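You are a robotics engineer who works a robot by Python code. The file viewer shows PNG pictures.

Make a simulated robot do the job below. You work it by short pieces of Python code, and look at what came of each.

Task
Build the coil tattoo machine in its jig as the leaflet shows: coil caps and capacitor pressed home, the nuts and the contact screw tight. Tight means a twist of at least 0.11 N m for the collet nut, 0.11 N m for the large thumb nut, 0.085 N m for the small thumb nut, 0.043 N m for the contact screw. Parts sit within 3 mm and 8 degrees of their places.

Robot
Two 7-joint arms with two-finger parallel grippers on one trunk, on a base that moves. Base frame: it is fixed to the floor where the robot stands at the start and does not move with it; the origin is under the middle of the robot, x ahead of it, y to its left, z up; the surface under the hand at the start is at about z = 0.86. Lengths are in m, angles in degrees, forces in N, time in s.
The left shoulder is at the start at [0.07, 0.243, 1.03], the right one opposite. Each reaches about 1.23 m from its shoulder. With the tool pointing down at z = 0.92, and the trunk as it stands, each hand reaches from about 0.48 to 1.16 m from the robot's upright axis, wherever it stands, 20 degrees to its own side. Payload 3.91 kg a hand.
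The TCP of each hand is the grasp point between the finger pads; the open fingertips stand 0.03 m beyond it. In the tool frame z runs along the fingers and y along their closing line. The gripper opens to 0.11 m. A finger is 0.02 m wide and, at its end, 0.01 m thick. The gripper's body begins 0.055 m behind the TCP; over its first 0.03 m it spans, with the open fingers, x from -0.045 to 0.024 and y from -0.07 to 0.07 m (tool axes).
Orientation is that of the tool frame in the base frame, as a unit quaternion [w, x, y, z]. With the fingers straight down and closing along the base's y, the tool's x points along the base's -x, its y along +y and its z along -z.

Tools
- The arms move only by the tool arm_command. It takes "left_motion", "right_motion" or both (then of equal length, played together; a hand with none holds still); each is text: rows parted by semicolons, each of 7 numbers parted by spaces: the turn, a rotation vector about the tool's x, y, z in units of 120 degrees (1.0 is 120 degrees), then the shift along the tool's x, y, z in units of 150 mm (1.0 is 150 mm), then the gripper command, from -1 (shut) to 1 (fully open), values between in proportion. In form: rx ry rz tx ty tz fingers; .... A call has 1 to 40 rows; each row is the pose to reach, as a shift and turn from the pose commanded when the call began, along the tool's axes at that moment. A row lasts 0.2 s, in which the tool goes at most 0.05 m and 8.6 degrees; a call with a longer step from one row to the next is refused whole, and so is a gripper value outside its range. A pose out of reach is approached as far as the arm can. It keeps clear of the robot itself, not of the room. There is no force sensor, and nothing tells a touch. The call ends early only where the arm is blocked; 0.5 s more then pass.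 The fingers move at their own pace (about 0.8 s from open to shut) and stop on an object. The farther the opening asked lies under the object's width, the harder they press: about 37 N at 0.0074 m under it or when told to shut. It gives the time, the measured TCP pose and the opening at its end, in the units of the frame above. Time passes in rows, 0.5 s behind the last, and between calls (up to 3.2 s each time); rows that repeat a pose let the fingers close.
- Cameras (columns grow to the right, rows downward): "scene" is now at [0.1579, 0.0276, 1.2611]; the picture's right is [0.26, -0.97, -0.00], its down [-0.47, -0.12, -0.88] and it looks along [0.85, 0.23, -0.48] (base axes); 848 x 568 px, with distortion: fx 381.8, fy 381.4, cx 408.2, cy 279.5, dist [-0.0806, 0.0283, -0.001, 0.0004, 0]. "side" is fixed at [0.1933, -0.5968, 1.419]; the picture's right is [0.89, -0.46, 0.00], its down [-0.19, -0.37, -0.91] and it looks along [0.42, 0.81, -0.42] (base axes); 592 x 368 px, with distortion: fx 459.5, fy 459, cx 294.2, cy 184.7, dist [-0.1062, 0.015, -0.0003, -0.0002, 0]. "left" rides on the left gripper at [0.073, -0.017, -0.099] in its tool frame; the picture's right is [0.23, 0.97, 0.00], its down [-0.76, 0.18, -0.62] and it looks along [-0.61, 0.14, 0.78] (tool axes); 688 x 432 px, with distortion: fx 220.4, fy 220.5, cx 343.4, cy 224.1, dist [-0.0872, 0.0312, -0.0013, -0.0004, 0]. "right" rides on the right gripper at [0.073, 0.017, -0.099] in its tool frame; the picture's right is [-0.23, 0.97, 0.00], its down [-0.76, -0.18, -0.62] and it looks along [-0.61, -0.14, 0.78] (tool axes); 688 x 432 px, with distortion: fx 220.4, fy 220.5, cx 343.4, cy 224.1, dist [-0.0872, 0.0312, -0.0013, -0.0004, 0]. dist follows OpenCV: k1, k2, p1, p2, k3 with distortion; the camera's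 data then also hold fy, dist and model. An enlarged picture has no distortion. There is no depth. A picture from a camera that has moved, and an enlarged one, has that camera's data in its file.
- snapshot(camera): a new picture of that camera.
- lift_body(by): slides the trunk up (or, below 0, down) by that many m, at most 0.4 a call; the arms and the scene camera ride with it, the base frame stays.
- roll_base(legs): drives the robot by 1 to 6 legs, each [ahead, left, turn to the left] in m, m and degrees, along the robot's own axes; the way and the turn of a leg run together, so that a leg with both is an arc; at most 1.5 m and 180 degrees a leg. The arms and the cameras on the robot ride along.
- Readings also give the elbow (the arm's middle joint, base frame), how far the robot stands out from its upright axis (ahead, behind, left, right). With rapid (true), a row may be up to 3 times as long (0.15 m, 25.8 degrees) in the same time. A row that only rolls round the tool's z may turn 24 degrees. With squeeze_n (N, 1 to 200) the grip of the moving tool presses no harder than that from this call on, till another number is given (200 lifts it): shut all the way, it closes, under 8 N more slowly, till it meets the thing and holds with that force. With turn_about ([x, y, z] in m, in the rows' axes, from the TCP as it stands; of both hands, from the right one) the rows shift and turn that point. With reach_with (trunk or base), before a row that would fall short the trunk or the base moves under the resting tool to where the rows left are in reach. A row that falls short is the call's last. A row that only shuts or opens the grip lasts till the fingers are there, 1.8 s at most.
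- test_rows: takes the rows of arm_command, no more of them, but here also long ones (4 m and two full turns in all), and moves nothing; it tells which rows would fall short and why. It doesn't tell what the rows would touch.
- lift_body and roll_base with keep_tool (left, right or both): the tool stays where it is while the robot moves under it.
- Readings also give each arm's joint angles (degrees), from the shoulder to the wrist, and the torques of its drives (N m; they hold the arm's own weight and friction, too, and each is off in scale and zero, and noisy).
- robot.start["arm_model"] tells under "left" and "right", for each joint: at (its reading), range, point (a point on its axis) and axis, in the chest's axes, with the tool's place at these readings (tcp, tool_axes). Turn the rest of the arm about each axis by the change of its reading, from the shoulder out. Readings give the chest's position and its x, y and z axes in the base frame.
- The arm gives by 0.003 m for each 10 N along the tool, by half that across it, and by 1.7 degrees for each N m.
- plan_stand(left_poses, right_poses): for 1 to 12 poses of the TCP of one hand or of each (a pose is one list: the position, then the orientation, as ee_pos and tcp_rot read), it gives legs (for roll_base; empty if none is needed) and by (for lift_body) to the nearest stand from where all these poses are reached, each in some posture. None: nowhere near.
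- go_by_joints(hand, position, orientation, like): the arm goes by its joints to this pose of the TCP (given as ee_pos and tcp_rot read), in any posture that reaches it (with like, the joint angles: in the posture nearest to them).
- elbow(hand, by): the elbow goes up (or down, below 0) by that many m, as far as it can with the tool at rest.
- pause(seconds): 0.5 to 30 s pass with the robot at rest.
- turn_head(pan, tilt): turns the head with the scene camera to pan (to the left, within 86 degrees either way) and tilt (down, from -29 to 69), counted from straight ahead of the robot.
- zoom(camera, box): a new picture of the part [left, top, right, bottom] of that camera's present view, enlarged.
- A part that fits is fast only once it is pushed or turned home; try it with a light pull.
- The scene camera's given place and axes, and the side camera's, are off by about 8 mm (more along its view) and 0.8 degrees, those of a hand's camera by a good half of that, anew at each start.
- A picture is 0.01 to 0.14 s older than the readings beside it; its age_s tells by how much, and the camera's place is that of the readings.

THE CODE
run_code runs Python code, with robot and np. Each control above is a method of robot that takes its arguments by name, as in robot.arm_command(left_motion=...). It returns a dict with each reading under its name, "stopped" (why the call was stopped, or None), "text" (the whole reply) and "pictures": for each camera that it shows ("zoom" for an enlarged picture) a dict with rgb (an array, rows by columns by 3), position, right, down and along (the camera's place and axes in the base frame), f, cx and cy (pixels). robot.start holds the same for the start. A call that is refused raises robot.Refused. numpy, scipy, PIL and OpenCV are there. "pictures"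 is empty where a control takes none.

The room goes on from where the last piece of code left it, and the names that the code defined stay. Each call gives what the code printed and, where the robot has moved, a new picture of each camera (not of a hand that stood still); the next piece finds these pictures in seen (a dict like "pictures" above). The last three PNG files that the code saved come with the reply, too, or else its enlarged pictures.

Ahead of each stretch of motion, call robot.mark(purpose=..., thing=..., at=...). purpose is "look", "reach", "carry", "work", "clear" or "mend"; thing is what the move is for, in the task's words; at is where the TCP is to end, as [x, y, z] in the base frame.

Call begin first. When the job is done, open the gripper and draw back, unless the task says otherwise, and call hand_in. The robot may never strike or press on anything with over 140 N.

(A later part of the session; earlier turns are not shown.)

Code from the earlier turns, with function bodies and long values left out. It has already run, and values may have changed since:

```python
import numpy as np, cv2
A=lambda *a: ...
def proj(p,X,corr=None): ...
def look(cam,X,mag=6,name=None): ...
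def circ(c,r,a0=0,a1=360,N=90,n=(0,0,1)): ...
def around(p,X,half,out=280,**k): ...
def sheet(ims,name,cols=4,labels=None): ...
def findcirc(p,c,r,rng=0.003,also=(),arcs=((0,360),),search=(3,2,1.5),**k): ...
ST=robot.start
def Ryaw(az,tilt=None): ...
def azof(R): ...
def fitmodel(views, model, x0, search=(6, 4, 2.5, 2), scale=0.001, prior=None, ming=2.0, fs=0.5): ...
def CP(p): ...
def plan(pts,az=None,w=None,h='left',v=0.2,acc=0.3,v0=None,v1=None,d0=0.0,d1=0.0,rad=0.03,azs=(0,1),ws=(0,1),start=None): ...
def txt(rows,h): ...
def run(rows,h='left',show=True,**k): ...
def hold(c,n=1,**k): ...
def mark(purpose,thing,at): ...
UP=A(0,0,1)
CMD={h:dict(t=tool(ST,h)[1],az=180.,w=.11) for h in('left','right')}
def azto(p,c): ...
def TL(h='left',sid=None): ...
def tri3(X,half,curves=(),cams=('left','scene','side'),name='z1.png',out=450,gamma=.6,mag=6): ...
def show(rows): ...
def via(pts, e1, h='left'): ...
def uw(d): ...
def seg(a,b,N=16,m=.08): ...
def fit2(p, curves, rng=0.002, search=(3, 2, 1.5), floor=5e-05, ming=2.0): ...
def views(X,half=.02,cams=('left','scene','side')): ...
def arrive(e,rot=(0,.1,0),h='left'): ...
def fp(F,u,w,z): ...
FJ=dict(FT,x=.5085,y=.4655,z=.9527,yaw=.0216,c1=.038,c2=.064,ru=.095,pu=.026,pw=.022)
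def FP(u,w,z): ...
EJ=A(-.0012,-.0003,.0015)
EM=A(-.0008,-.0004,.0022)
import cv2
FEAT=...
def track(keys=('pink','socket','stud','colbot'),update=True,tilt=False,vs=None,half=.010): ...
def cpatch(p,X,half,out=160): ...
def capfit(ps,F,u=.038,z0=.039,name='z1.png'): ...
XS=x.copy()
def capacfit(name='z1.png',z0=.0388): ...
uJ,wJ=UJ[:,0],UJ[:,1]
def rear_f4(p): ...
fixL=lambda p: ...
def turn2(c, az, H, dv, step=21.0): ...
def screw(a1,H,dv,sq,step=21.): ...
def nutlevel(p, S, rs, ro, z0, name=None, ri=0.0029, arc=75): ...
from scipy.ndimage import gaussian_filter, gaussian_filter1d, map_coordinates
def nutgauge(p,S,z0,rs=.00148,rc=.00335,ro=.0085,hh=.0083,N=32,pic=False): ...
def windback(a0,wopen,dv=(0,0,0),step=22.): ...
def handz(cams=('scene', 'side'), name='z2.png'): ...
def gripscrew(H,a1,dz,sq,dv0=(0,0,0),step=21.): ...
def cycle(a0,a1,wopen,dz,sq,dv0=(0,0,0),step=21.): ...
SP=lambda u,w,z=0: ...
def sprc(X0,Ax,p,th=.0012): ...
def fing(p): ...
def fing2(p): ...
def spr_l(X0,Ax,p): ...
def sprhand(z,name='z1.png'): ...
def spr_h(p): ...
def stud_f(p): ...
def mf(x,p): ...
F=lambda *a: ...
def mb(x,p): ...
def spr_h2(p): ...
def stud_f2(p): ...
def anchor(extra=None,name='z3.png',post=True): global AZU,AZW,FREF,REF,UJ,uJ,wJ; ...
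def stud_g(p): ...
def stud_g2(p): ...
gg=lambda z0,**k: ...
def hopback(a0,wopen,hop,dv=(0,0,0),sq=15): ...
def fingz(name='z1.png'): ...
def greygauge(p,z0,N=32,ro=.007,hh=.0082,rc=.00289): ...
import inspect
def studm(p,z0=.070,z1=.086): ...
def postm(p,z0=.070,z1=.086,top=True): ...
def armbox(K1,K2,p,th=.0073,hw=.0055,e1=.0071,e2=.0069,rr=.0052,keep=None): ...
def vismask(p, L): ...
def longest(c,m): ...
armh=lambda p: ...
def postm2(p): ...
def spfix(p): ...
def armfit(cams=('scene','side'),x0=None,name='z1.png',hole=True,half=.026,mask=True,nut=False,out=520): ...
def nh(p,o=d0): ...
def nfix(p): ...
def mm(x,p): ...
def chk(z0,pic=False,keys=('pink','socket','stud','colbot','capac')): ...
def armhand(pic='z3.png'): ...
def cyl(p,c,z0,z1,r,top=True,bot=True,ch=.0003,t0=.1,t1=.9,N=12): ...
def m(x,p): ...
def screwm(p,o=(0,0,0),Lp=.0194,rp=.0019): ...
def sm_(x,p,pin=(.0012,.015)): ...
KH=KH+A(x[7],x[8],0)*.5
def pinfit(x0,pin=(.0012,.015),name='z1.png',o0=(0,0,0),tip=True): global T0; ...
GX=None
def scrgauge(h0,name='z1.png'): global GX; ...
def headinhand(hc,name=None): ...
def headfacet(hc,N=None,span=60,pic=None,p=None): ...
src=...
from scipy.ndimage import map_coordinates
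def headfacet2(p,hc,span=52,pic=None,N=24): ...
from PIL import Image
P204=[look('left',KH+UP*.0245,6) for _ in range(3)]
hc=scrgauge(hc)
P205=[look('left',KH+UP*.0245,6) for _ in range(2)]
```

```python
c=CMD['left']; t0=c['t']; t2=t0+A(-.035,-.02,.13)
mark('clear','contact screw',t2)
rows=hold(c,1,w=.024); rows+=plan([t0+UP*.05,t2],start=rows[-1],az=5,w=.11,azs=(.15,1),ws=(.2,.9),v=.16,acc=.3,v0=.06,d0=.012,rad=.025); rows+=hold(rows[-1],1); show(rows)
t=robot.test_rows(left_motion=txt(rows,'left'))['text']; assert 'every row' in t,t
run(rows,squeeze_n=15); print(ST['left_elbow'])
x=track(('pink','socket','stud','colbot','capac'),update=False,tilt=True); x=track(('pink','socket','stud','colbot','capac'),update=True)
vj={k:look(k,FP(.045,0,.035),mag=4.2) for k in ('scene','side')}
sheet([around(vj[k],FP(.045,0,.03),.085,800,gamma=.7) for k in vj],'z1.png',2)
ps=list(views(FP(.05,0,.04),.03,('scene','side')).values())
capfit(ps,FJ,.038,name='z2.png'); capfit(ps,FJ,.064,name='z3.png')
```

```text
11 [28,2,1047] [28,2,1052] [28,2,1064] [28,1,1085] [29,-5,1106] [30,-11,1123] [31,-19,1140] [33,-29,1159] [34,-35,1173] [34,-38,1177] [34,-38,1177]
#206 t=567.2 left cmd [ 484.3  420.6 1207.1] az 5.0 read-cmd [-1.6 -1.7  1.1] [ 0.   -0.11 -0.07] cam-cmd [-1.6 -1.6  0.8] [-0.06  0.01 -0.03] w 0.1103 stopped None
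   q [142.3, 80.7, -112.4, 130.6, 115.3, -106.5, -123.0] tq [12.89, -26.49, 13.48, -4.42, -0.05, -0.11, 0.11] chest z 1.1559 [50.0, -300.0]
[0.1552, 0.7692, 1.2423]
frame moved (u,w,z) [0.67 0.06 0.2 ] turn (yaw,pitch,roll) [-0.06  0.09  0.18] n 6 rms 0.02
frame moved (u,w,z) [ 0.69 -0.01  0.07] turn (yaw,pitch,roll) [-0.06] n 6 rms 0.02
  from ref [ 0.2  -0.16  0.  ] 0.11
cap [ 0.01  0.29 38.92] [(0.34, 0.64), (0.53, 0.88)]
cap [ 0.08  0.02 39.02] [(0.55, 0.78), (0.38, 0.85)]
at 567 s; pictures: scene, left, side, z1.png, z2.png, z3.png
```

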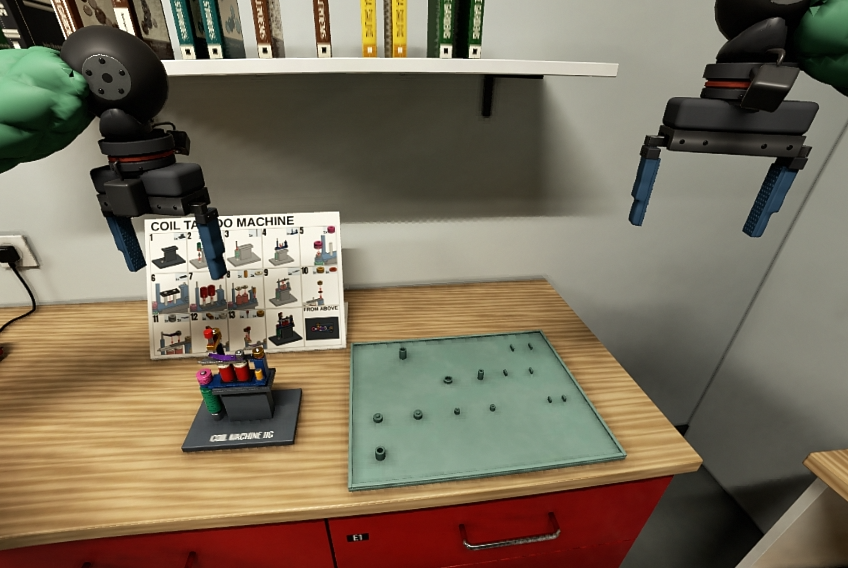

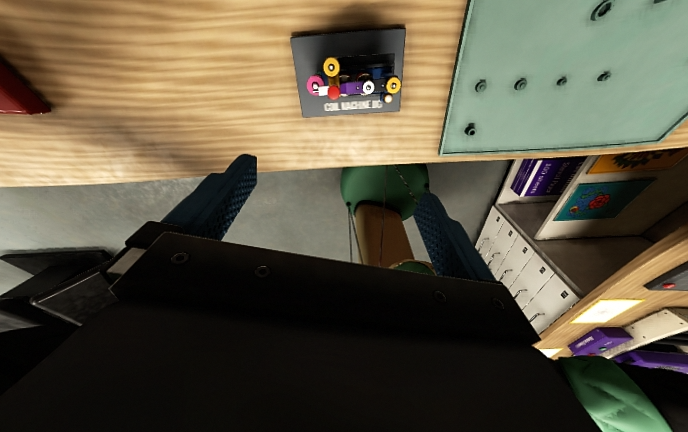

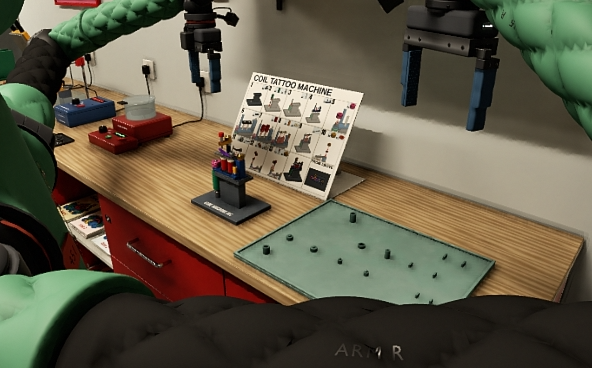

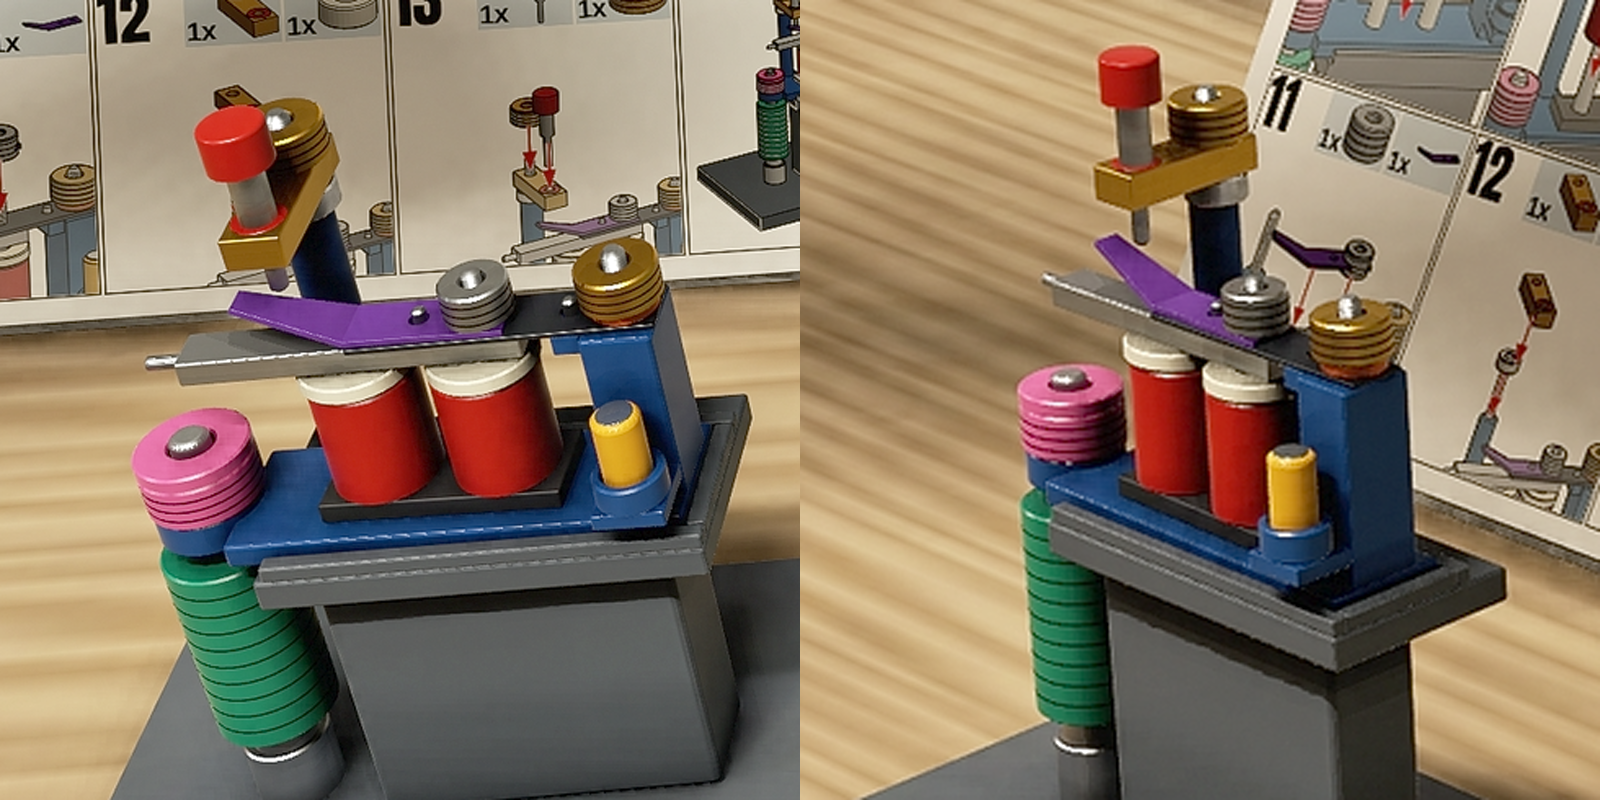

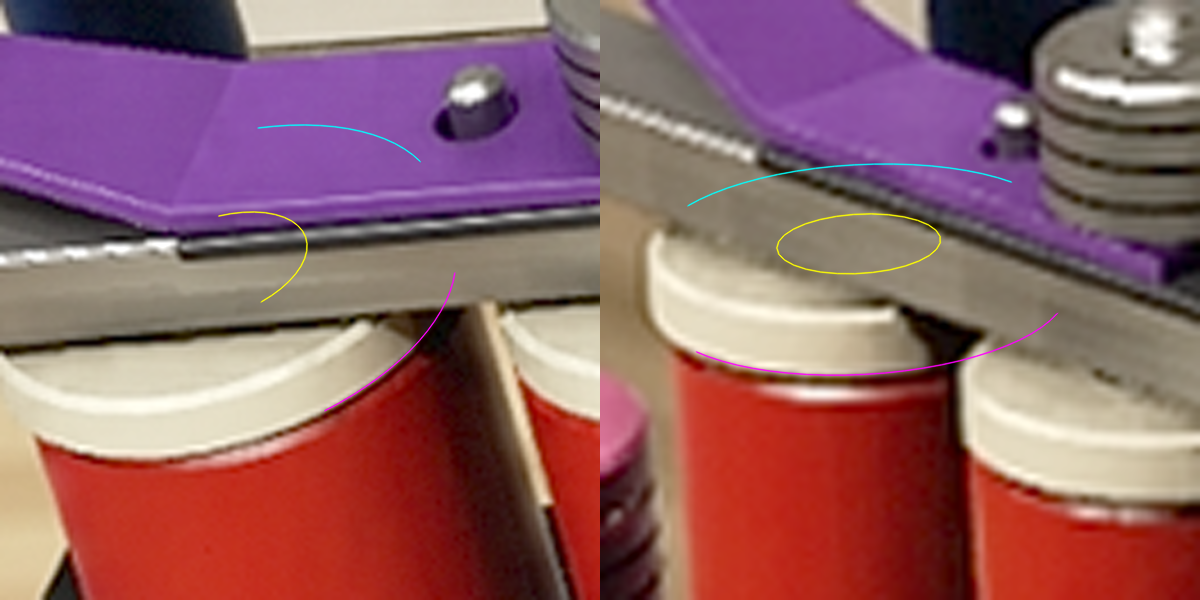

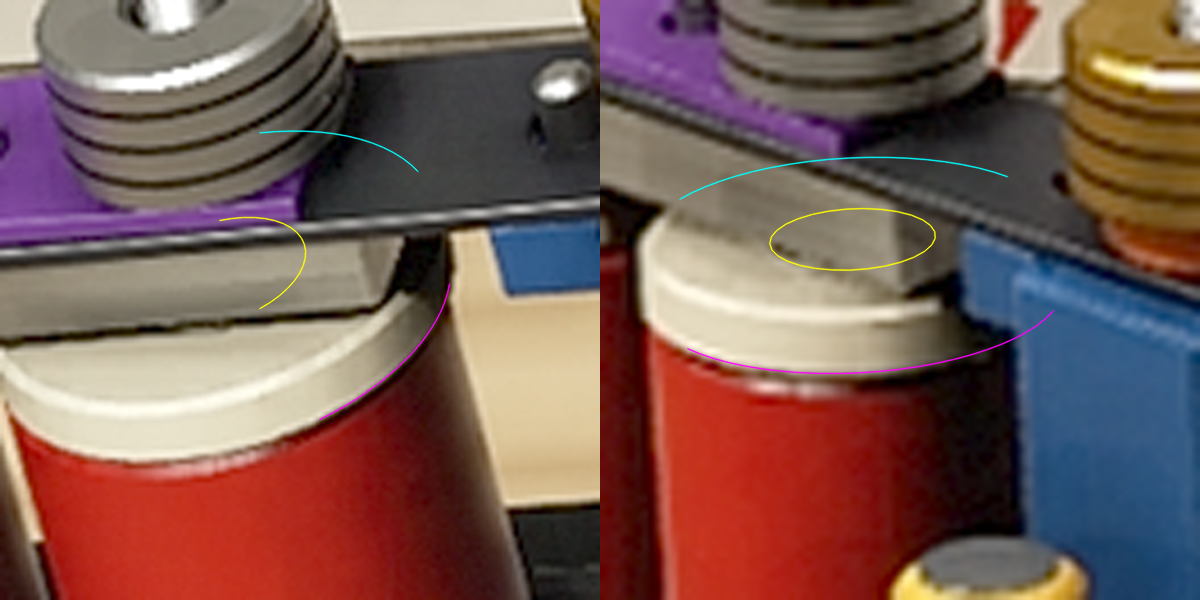

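```python
capacfit('z3.png',z0=.0379)
xa,K1,K2=armfit(x0=[0,0,.0006,.002,0],nut=True,out=400,name='z3.png',mask=False)
z1=robot.zoom(camera='scene',box=[262,300,346,352])['pictures']['zoom']['rgb']
z2=robot.zoom(camera='left',box=[290,40,420,122])['pictures']['zoom']['rgb']
Image.fromarray(z1).resize((1300,int(1300*z1.shape[0]/z1.shape[1])),Image.LANCZOS).save('z1.png')
Image.fromarray(z2).resize((1300,int(1300*z2.shape[0]/z2.shape[1])),Image.LANCZOS).save('z2.png')
```

```text
capacitor top [-0.24  0.24 37.74] [(0.13, 1.0), (0.23, 1.0)]
arm K1 [0.37 1.32 0.25] K2 [1.27 1.34 0.29] yaw(ccw) 2.33 dip -0.10 [(0.24, 0.96), (0.21, 0.91)]
at 567 s; pictures: z3.png, z1.png, z2.png
```

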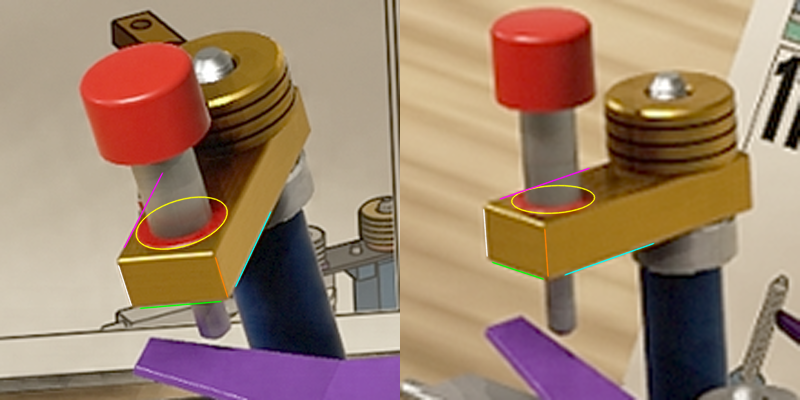

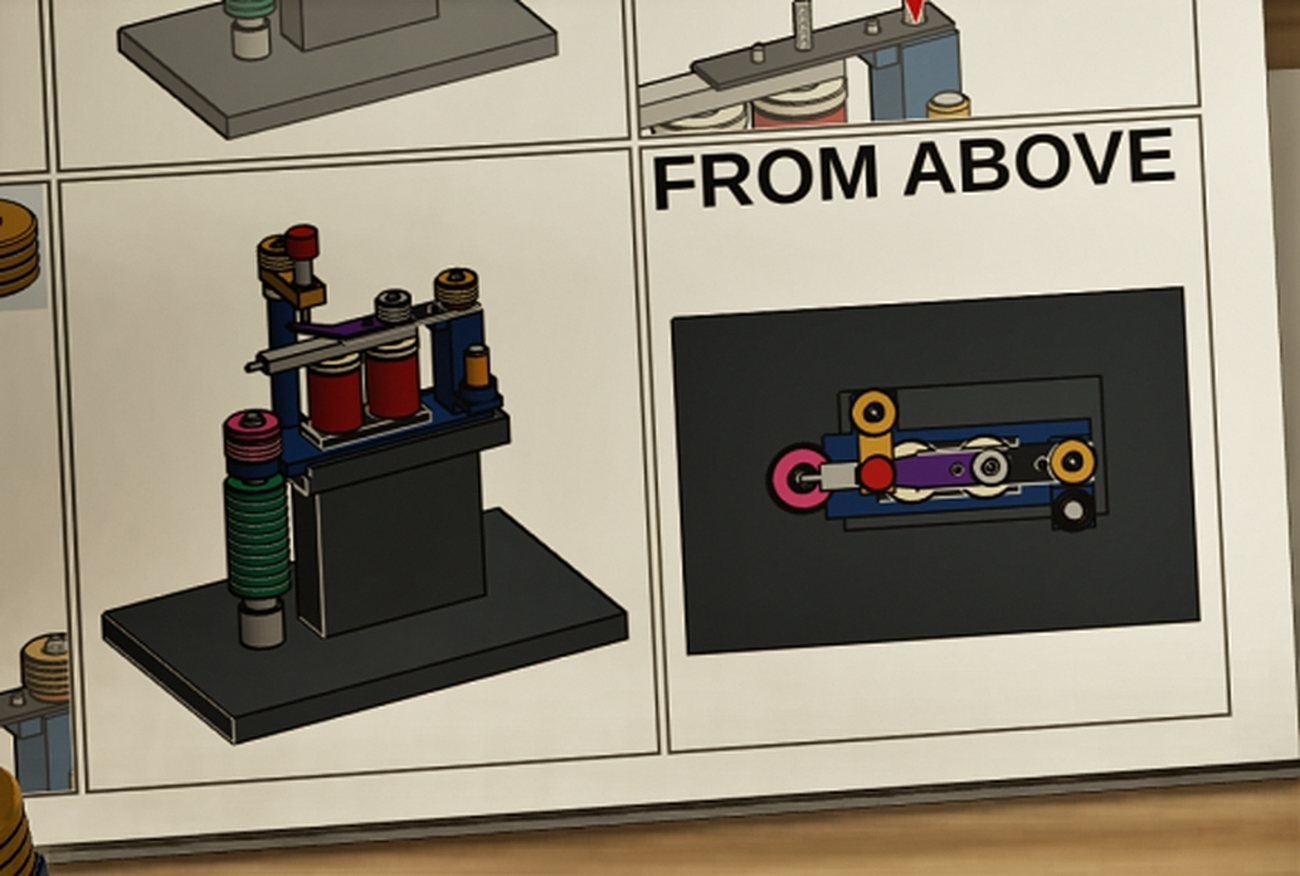

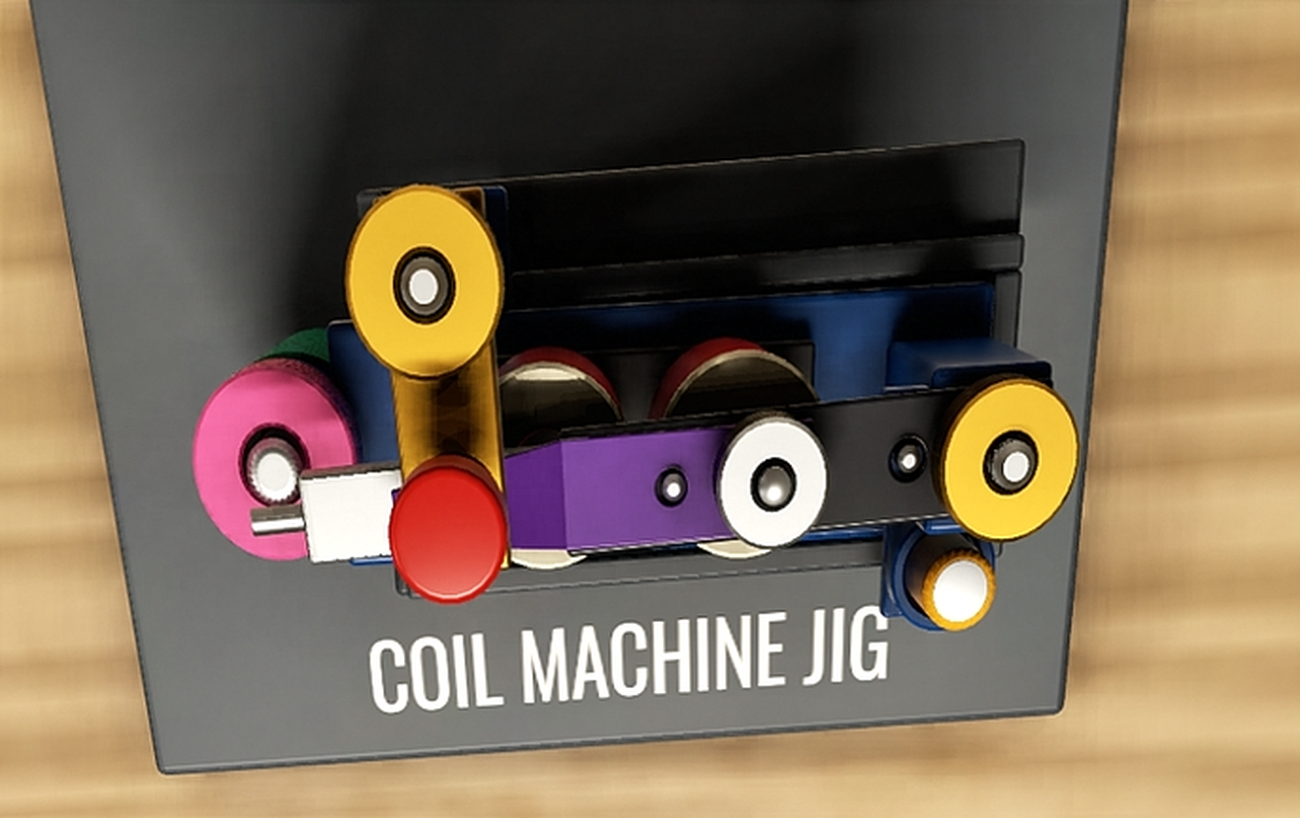

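```python
pl=look('left',FP(.045,0,.05),6); vsf={k:look(k,FP(.045,0,.05),6) for k in('scene','side')}
# hand camera offset from frame-fixed features
def mm(x,p):
    o=A(x[:3]); L=[circ(FP(.095,0,.067)+o,.0015,N=20),circ(FP(.026,.022,.0905)+o,.0015,N=20),circ(FP(XS[0],XS[1],.0379)+o,.00379,N=30)]
    return L
x,e=fitmodel([pl],mm,[0,0,0],search=(14,8,5,3,2),prior=[.003,.003,.003]); print(uw(x),e); oL=A(x[:3])
def top(p,z,u0=-.015,u1=.108,w0=-.028,w1=.034,s=12.,o=(0,0,0)):
    us=np.arange(u0,u1,1e-3/s); ws=np.arange(w1,w0,-1e-3/s); O=FP(0,0,z)+A(o); u_=FP(1,0,z)-FP(0,0,z); w_=FP(0,1,z)-FP(0,0,z)
    X=O+us[None,:,None]*u_+ws[:,None,None]*w_; uv=proj(p,X.reshape(-1,3)).reshape(len(ws),len(us),2).astype(np.float32)
    im=cv2.remap(p['rgb'],uv[...,0],uv[...,1],cv2.INTER_CUBIC); im=(255*(im/255.)**.7).astype(np.uint8).copy()
    for w in(-.005,0,.005): y=int((w1-w)*1e3*s); cv2.line(im,(0,y),(im.shape[1],y),(0,255,0) if w==0 else (0,160,255),1)
    for u in np.arange(0,.101,.01): xx=int((u-u0)*1e3*s); cv2.line(im,(xx,0),(xx,25),(255,255,0),1); cv2.putText(im,str(int(round(u*1e3))),(xx+2,22),0,.5,(255,255,0))
    return im
Image.fromarray(top(pl,.0495,o=oL)).save('z1.png'); Image.fromarray(top(pl,.0525,o=oL)).save('z2.png')
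sheet([around(pl,X+oL,.010,400,gamma=.6,curves=mm(x,pl)) for X in(FP(.026,.022,.0905),FP(.095,0,.067),FP(XS[0],XS[1],.0379))],'z3.png',3)
print(uw(CP(pl)-FP(0,0,0)))
```

```text
[ 0.27 -0.22 -7.71] [(0.37, 0.93)]
[ 38.88  34.2  354.73]
at 567 s; pictures: z1.png, z2.png, z3.png
```

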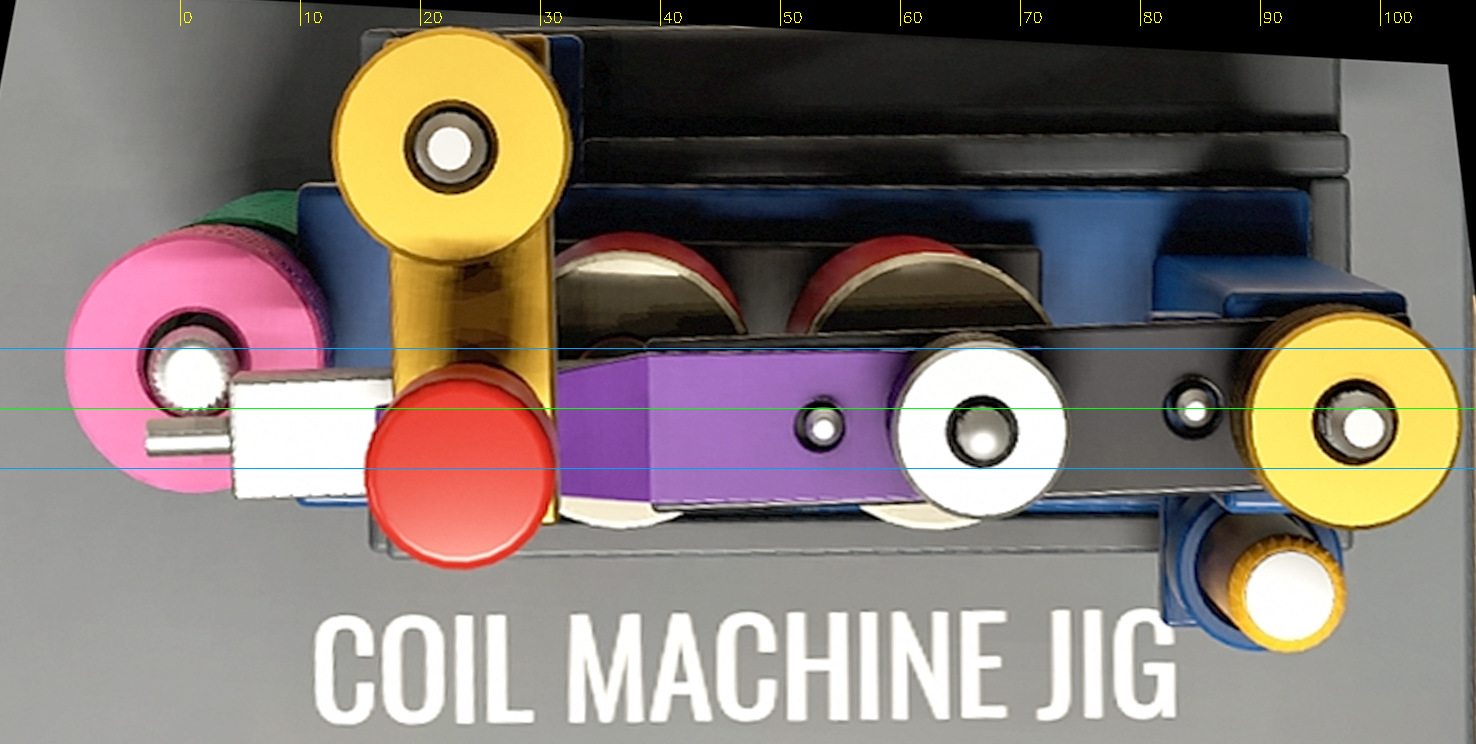

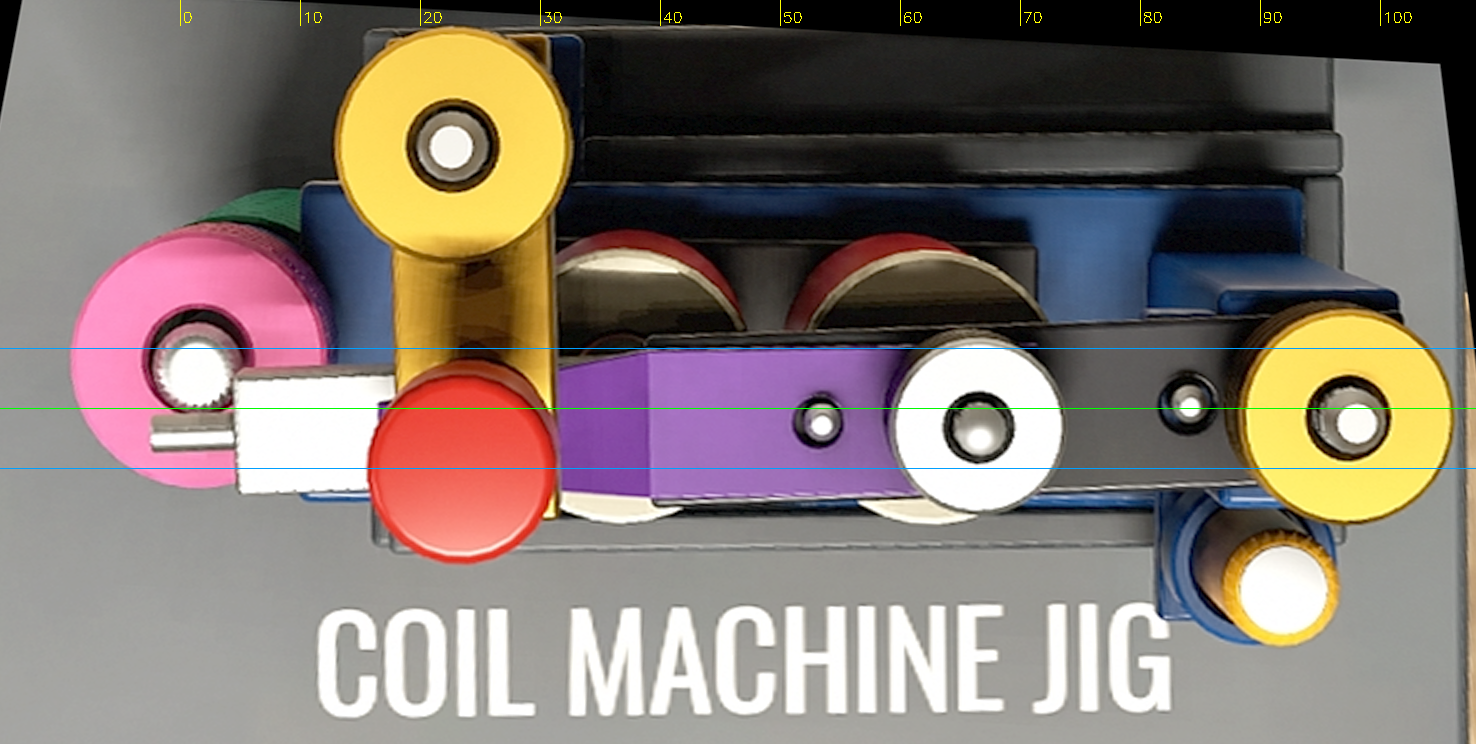

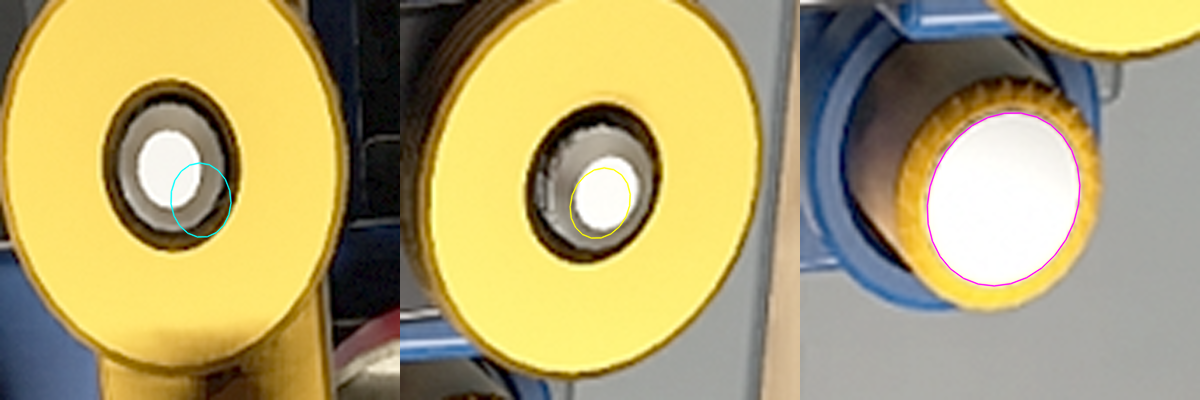

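```python
def blob(p,X,half=.005,thr=235):
    us=np.arange(-half,half,.00005); u_=FP(1,0,0)-FP(0,0,0); w_=FP(0,1,0)-FP(0,0,0)
    Y=X+us[None,:,None]*u_+us[:,None,None]*w_; uv=proj(p,Y.reshape(-1,3)).reshape(len(us),len(us),2).astype(np.float32)
    im=cv2.remap(p['rgb'],uv[...,0],uv[...,1],cv2.INTER_CUBIC).min(2); n,lab,st,ce=cv2.connectedComponentsWithStats((im>thr-25).astype(np.uint8))
    k=1+np.argmax(st[1:,4]); return np.interp(ce[k],np.arange(len(us)),us),np.sqrt(st[k,4]/np.pi)*.05
pts={'front stud':(.026,.022,.0905),'rear stud':(.095,0,.067),'capac':(XS[0],XS[1],.0379),'pin':(.084,0,.053)}
res={}
for k,q in pts.items():
    o,r=blob(pl,FP(*q),.007 if k=='capac' else .004); res[k]=o; print(k,(o*1e3).round(2),round(r,2))
# pink nut's top face centre
for z in(.024,.027):
    c,r,e,_=findcirc(pl,FP(0,0,z),.011,.004); print('pink',z,uw(c-FP(0,0,z)),round(r*1e3,2),round(e,2))
Image.fromarray(top(pl,.0495)).save('z1.png')
```

```text
front stud [-0.78  1.41] 1.43
rear stud [-0.93  1.08] 1.44
capac [-1.09  0.99] 3.58
pin [-0.81  0.77] 0.71
pink 0.024 [-0.87  1.56  0.  ] 11.12 0.18
pink 0.027 [-0.51  1.85  0.  ] 11.02 0.18
at 567 s; pictures: z1.png
```

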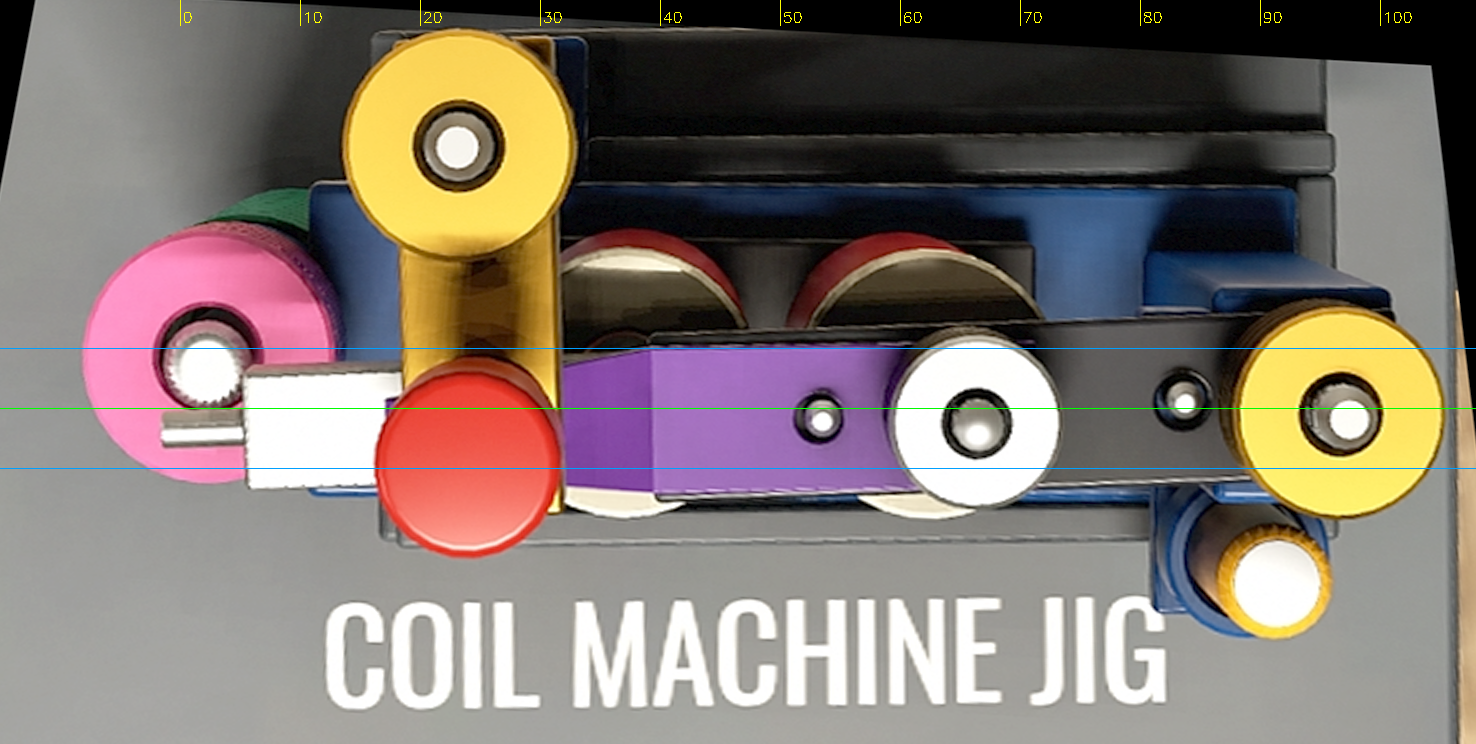

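```python
REF={k:look(k,FP(.045,0,.04),mag=6) for k in ('scene','side')}; FREF=dict(FJ)
FEAT.update(fpin=(.054,-.0016,.054),grey=(.066,-.001,.058),bend=(.040,-.006,.051),tip=(.020,-.003,.059),rnut=(.095,0,.060),fnut=(.026,.022,.084))
def skew(fk=('pink','socket','rnut','colbot','capac','coil'),ak=('fpin','grey','bend','tip'),half=.008):
    vs={k:look(k,FP(.045,0,.04),mag=6) for k in ('scene','side')}; Am=[];b=[];used=[]
    for k in fk+ak:
        for c in vs:
            X0=fp(FREF,*FEAT[k]); hh=half if k in fk else .005; a,J0=cpatch(REF[c],X0,hh); g,J=cpatch(vs[c],X0,hh); W=np.eye(2,3,dtype=np.float32)
            try: cc,W=cv2.findTransformECC(a,g,W,cv2.MOTION_TRANSLATION,(3,100,1e-5),None,5)
            except cv2.error: continue
            if cc<.9: continue
            rr=X0-fp(FREF,.05,0,0); G=np.c_[uJ,wJ,UP,np.cross(UP,rr),np.cross(wJ,rr),np.cross(uJ,rr),np.cross(UP,X0-fp(FREF,.095,0,0))*(k in ak)]; sc=np.linalg.svd(J)[1].mean()
            Am.append(J@G/sc); b.append(W[:,2]/sc); used.append(k+':'+c[:2])
    Am=np.vstack(Am); b=np.concatenate(b); pr=A([.003,.001,.001,.02,.03,.03,.05]); w=np.ones(len(b))
    for _ in range(5):
        x=np.linalg.solve((Am.T*w)@Am/1e-8+np.diag(pr**-2),(Am.T*w)@b/1e-8); res=Am@x-b; w=1/(1+(res/1.5e-4)**2)
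    print('frame moved',(x[:3]*1e3).round(2),'turn (yaw,pitch,roll)',np.degrees(x[3:6]).round(2),'armature turned %.2f -> skew %.2f'%(np.degrees(x[6]),2.27+np.degrees(x[6])),'rms %.2f'%(res.std()*1e3),used); return x
skew()
AZW=FJ['yaw']*1e3+90; GA=FP(.003,-.0036,.0425)
pts=[A(GA[0],GA[1],GA[2]+.085),GA]
rows=plan(via(pts,EJ),az=AZW+2.3,w=.026,v=.16,v1=.05,d1=.05,rad=[.03],azs=(0,.5),ws=(0,.5)); show(rows)
print(robot.test_rows(left_motion=txt(rows,'left'))['text'][:200]); print([round(float(r['az'])) for r in rows],[round(float(r['w']),3) for r in rows])
```

```text
frame moved [-0.  0.  0.] turn (yaw,pitch,roll) [0. 0. 0.] armature turned -0.00 -> skew 2.27 rms 0.00 ['pink:sc', 'pink:si', 'socket:sc', 'socket:si', 'rnut:sc', 'rnut:si', 'colbot:sc', 'colbot:si', 'capac:sc', 'capac:si', 'coil:sc', 'coil:si', 'fpin:sc', 'fpin:si', 'grey:sc', 'grey:si', 'bend:sc', 'bend:si', 'tip:sc', 'tip:si']
22 [33,-36,1172] [30,-33,1164] [28,-31,1157] [26,-28,1151] [25,-26,1146] [23,-25,1141] [21,-23,1136] [20,-21,1131] [18,-19,1125] [17,-17,1120] [15,-15,1114] [13,-13,1108] [11,-11,1101] [9,-9,1092] [6,-5,1074] [4,-2,1052] [4,-2,1040] [4,-2,1030] [4,-2,1020] [4,-2,1010] [4,-2,1000] [4,-2,995]
every row is in reach
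[9, 17, 25, 33, 41, 49, 57, 65, 72, 80, 88, 96, 104, 112, 113, 113, 113, 113, 113, 113, 113, 113] [0.107, 0.101, 0.095, 0.089, 0.082, 0.076, 0.07, 0.064, 0.058, 0.052, 0.045, 0.039, 0.033, 0.027, 0.026, 0.026, 0.026, 0.026, 0.026, 0.026, 0.026, 0.026]
at 567 s; pictures: scene, side, 2410_zoom.png, 2411_zoom.png, 2412_zoom.png
```

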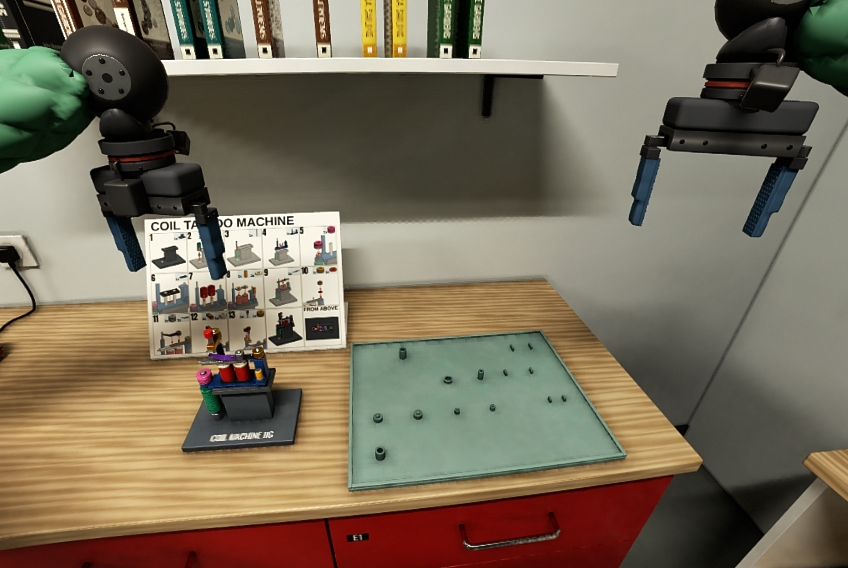

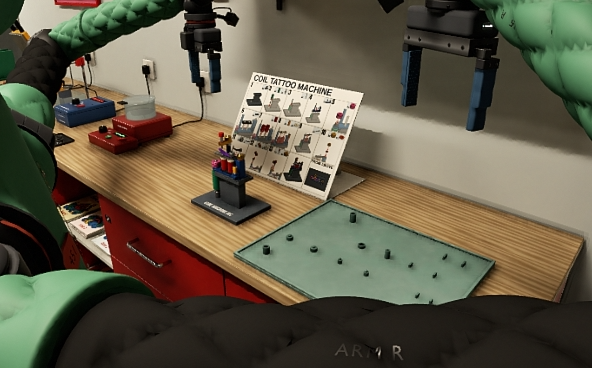

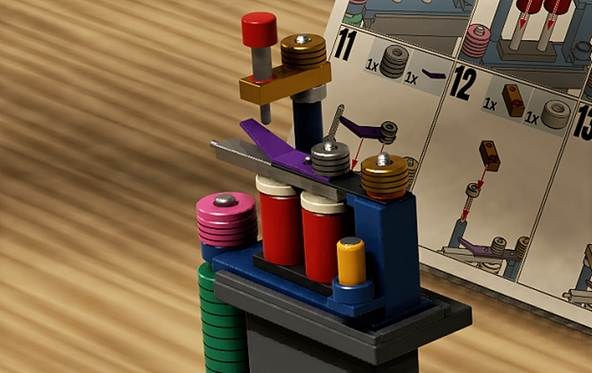

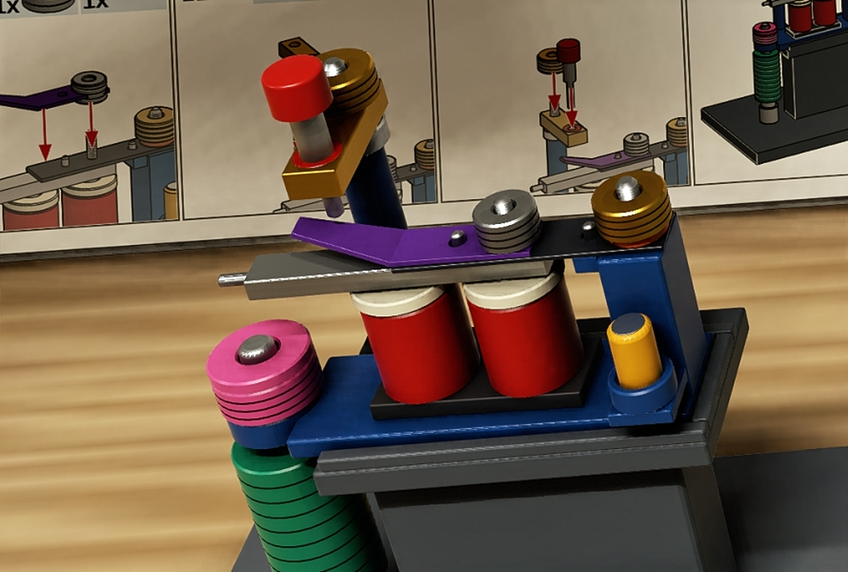

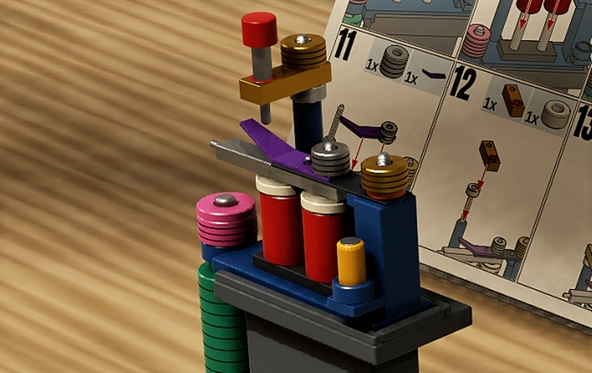

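```python
mark('mend','armature',GA+UP*.03)
pts=[FP(.002,-.0036,.14),GA]
rows=plan(via(pts,EM),az=AZW+2.3,w=.026,v=.16,v1=.05,d1=.055,rad=[.03],azs=(0,.5),ws=(0,.5)); rows+=hold(rows[-1],1); show(rows)
assert 'every row' in robot.test_rows(left_motion=txt(rows,'left'))['text']
run(rows,squeeze_n=15); arrive(EM,(0,0,0)); print(ST['left_elbow'])
def barm(p,dw=0.):
    Q=lambda u,s,z: FP(u,-.0396*(.095-u)+dw+s,z)
    return [seg(Q(.007,s,.0495),Q(.016,s,.0495),N=10) for s in(-.005,.005)]+[seg(Q(.0063,-.004,z),Q(.0063,.004,z),N=8) for z in(.0435,.0495)]
ps=tri3(FP(.008,-.003,.046),.026,curves=barm,name='z1.png',out=520); skew()
```

```text
24 [32,-36,1172] [30,-33,1164] [27,-30,1158] [25,-28,1152] [23,-26,1147] [21,-23,1142] [20,-21,1137] [18,-20,1133] [16,-18,1128] [14,-16,1123] [13,-14,1117] [11,-12,1111] [9,-10,1105] [7,-8,1097] [5,-5,1084] [3,-3,1062] [3,-3,1048] [3,-3,1038] [3,-3,1028] [4,-3,1019] [4,-3,1009] [4,-3,999] [4,-3,994] [4,-3,994]
#207 t=573.1 left cmd [ 506.   461.7 1024. ] az 113.5 read-cmd [-2.1  0.3  2.2] [-0.22  0.28 -0.05] cam-cmd [-1.8  0.1  1. ] [-0.27  0.15 -0.04] w 0.026 stopped None
   q [128.6, 88.7, -120.7, 133.2, 96.0, -95.0, -22.0] tq [12.46, -21.16, 15.45, 0.56, -0.15, -0.15, 0.2] chest z 1.1584 [150.0, -190.0]
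[0.1153, 0.7807, 1.1726]
frame moved [ 0.04  0.01 -0.02] turn (yaw,pitch,roll) [-0.04 -0.03 -0.02] armature turned -0.01 -> skew 2.26 rms 0.02 ['socket:sc', 'socket:si', 'rnut:sc', 'rnut:si', 'colbot:sc', 'colbot:si', 'capac:sc', 'capac:si', 'coil:sc', 'coil:si', 'fpin:si', 'grey:sc', 'grey:si', 'bend:sc']
at 573 s; pictures: scene, left, side, z1.png
```

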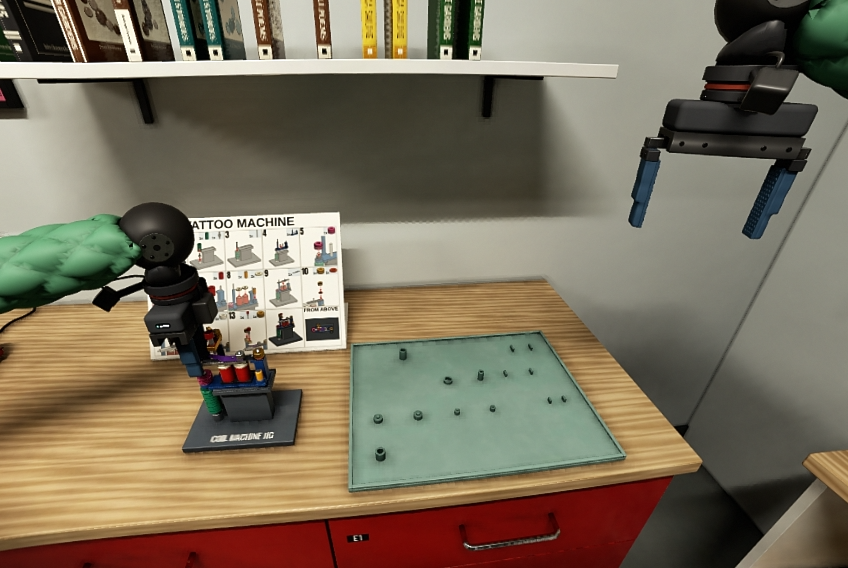

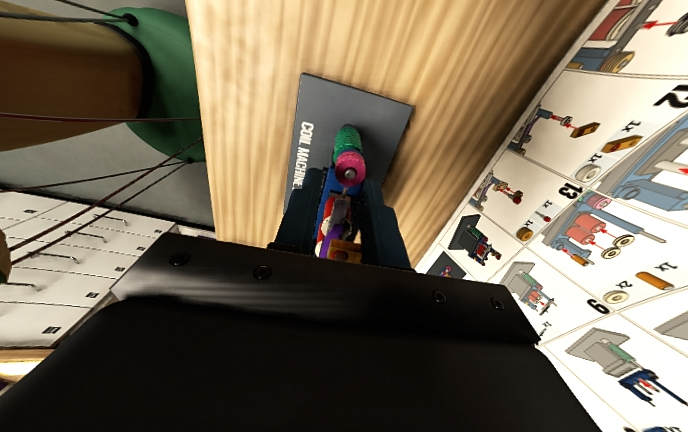

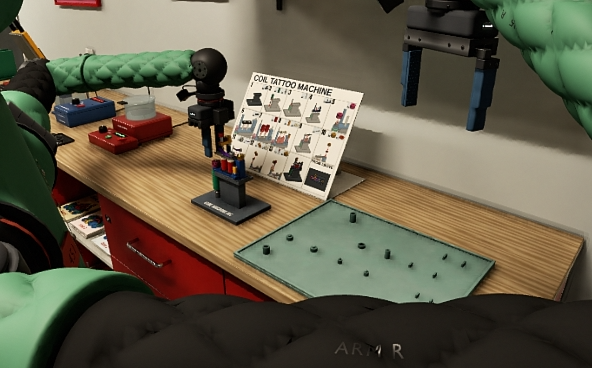

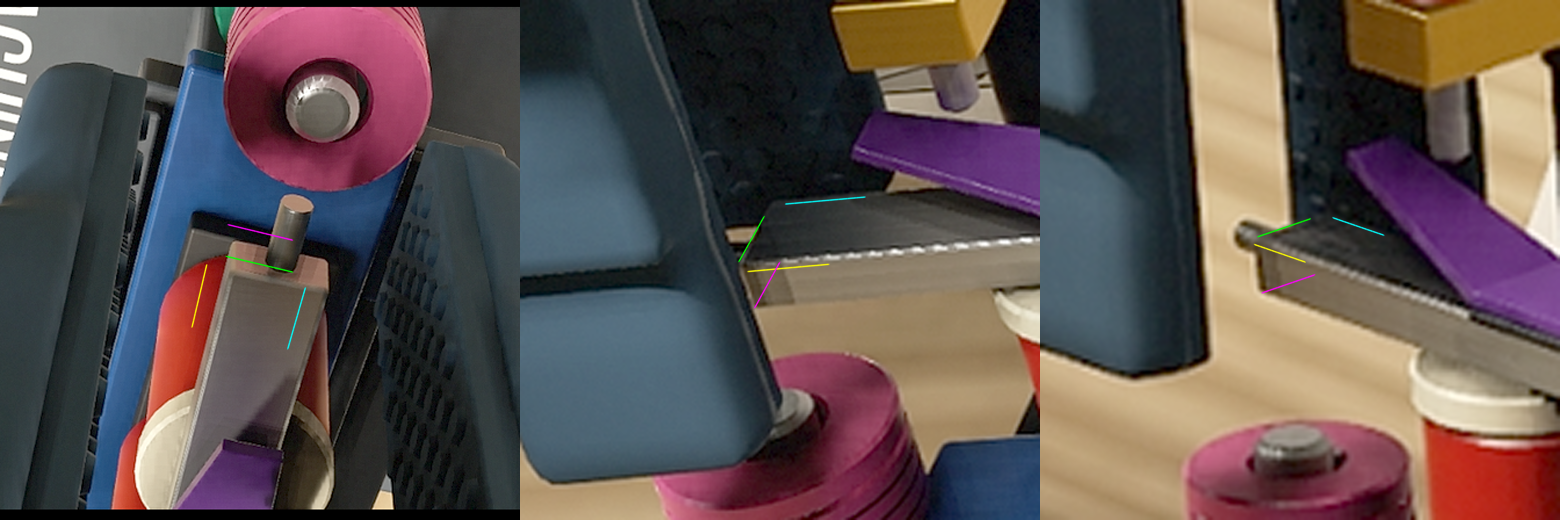

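```python
p=look('left',FP(.010,-.003,.048),5); R_,t_=TL()
f=fit2(p,[c+wJ*.002 for c in barm(p)[:2]],.002); B=np.asarray(f['B']); B=B if B.shape==(3,2) else B.T; dy=((wJ*.002+B@f['x'])@R_[:,1]); print('bar in hand y',dy*1e3,f['rms'],f['inl'])
assert .001<dy<.003
c=CMD['left']; c1=dict(c,t=c['t']+Ryaw(c['az'])@A(0,dy*.85,0)+uJ*.0008)
rows=[dict(c,t=(c['t']+c1['t'])/2),c1]+hold(c1,1,w=0.0); run(rows,squeeze_n=15); skew()
mark('mend','armature',c1['t']+wJ*.004)
Hs=A(-.0915,0,0)
c=CMD['left']; rows=turn2(c,c['az']-1.5,Hs,(0,0,0),.45); rows+=hold(rows[-1],1); show(rows); run(rows,squeeze_n=15); skew()
ps=tri3(FP(.015,-.001,.040),.04,name='z1.png',out=520)
```

```text
bar in hand y 1.7344624959585457 0.19961392732871192 0.9143470179913867
#208 t=574.9 left cmd [ 507.6  461.5 1024. ] az 113.5 read-cmd [-1.4 -0.4  1.8] [ 0.1  -0.06 -0.05] cam-cmd [ 0.2 -0.4  1.3] [-0.06 -0.06 -0.06] w 0.0092 stopped None
   q [128.4, 88.4, -120.5, 133.1, 95.8, -94.8, -21.8] tq [12.9, -21.02, 15.58, 0.22, -0.14, -0.46, 0.23] chest z 1.1584 [150.0, -190.0]
frame moved [-0.45  0.06 -0.12] turn (yaw,pitch,roll) [ 0.07 -0.03 -0.04] armature turned 0.06 -> skew 2.33 rms 0.03 ['socket:sc', 'socket:si', 'rnut:sc', 'rnut:si', 'colbot:sc', 'colbot:si', 'capac:sc', 'capac:si', 'coil:sc', 'coil:si', 'fpin:si', 'grey:sc', 'grey:si', 'bend:sc']
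5 [4,-1,994] [4,0,994] [4,1,994] [4,1,994] [4,1,994]
#209 t=576.0 left cmd [ 509.8  462.4 1024. ] az 112.0 read-cmd [-3.1 -1.1  2.3] [-0.22  0.29  0.3 ] cam-cmd [-2.9 -1.7  1.8] [-0.24  0.26  0.3 ] w 0.0091 stopped None
   q [128.1, 88.2, -120.4, 132.8, 96.2, -94.8, -23.2] tq [10.89, -21.24, 13.68, -1.64, -0.85, 0.17, 0.11] chest z 1.1582 [140.0, -190.0]
frame moved [-0.38  0.15 -0.11] turn (yaw,pitch,roll) [-0.06 -0.04 -0.07] armature turned -0.07 -> skew 2.20 rms 0.03 ['socket:sc', 'socket:si', 'rnut:sc', 'rnut:si', 'colbot:sc', 'colbot:si', 'capac:sc', 'capac:si', 'coil:sc', 'coil:si', 'fpin:sc', 'fpin:si', 'grey:sc', 'grey:si', 'bend:sc']
at 576 s; pictures: scene, left, side, z1.png
```

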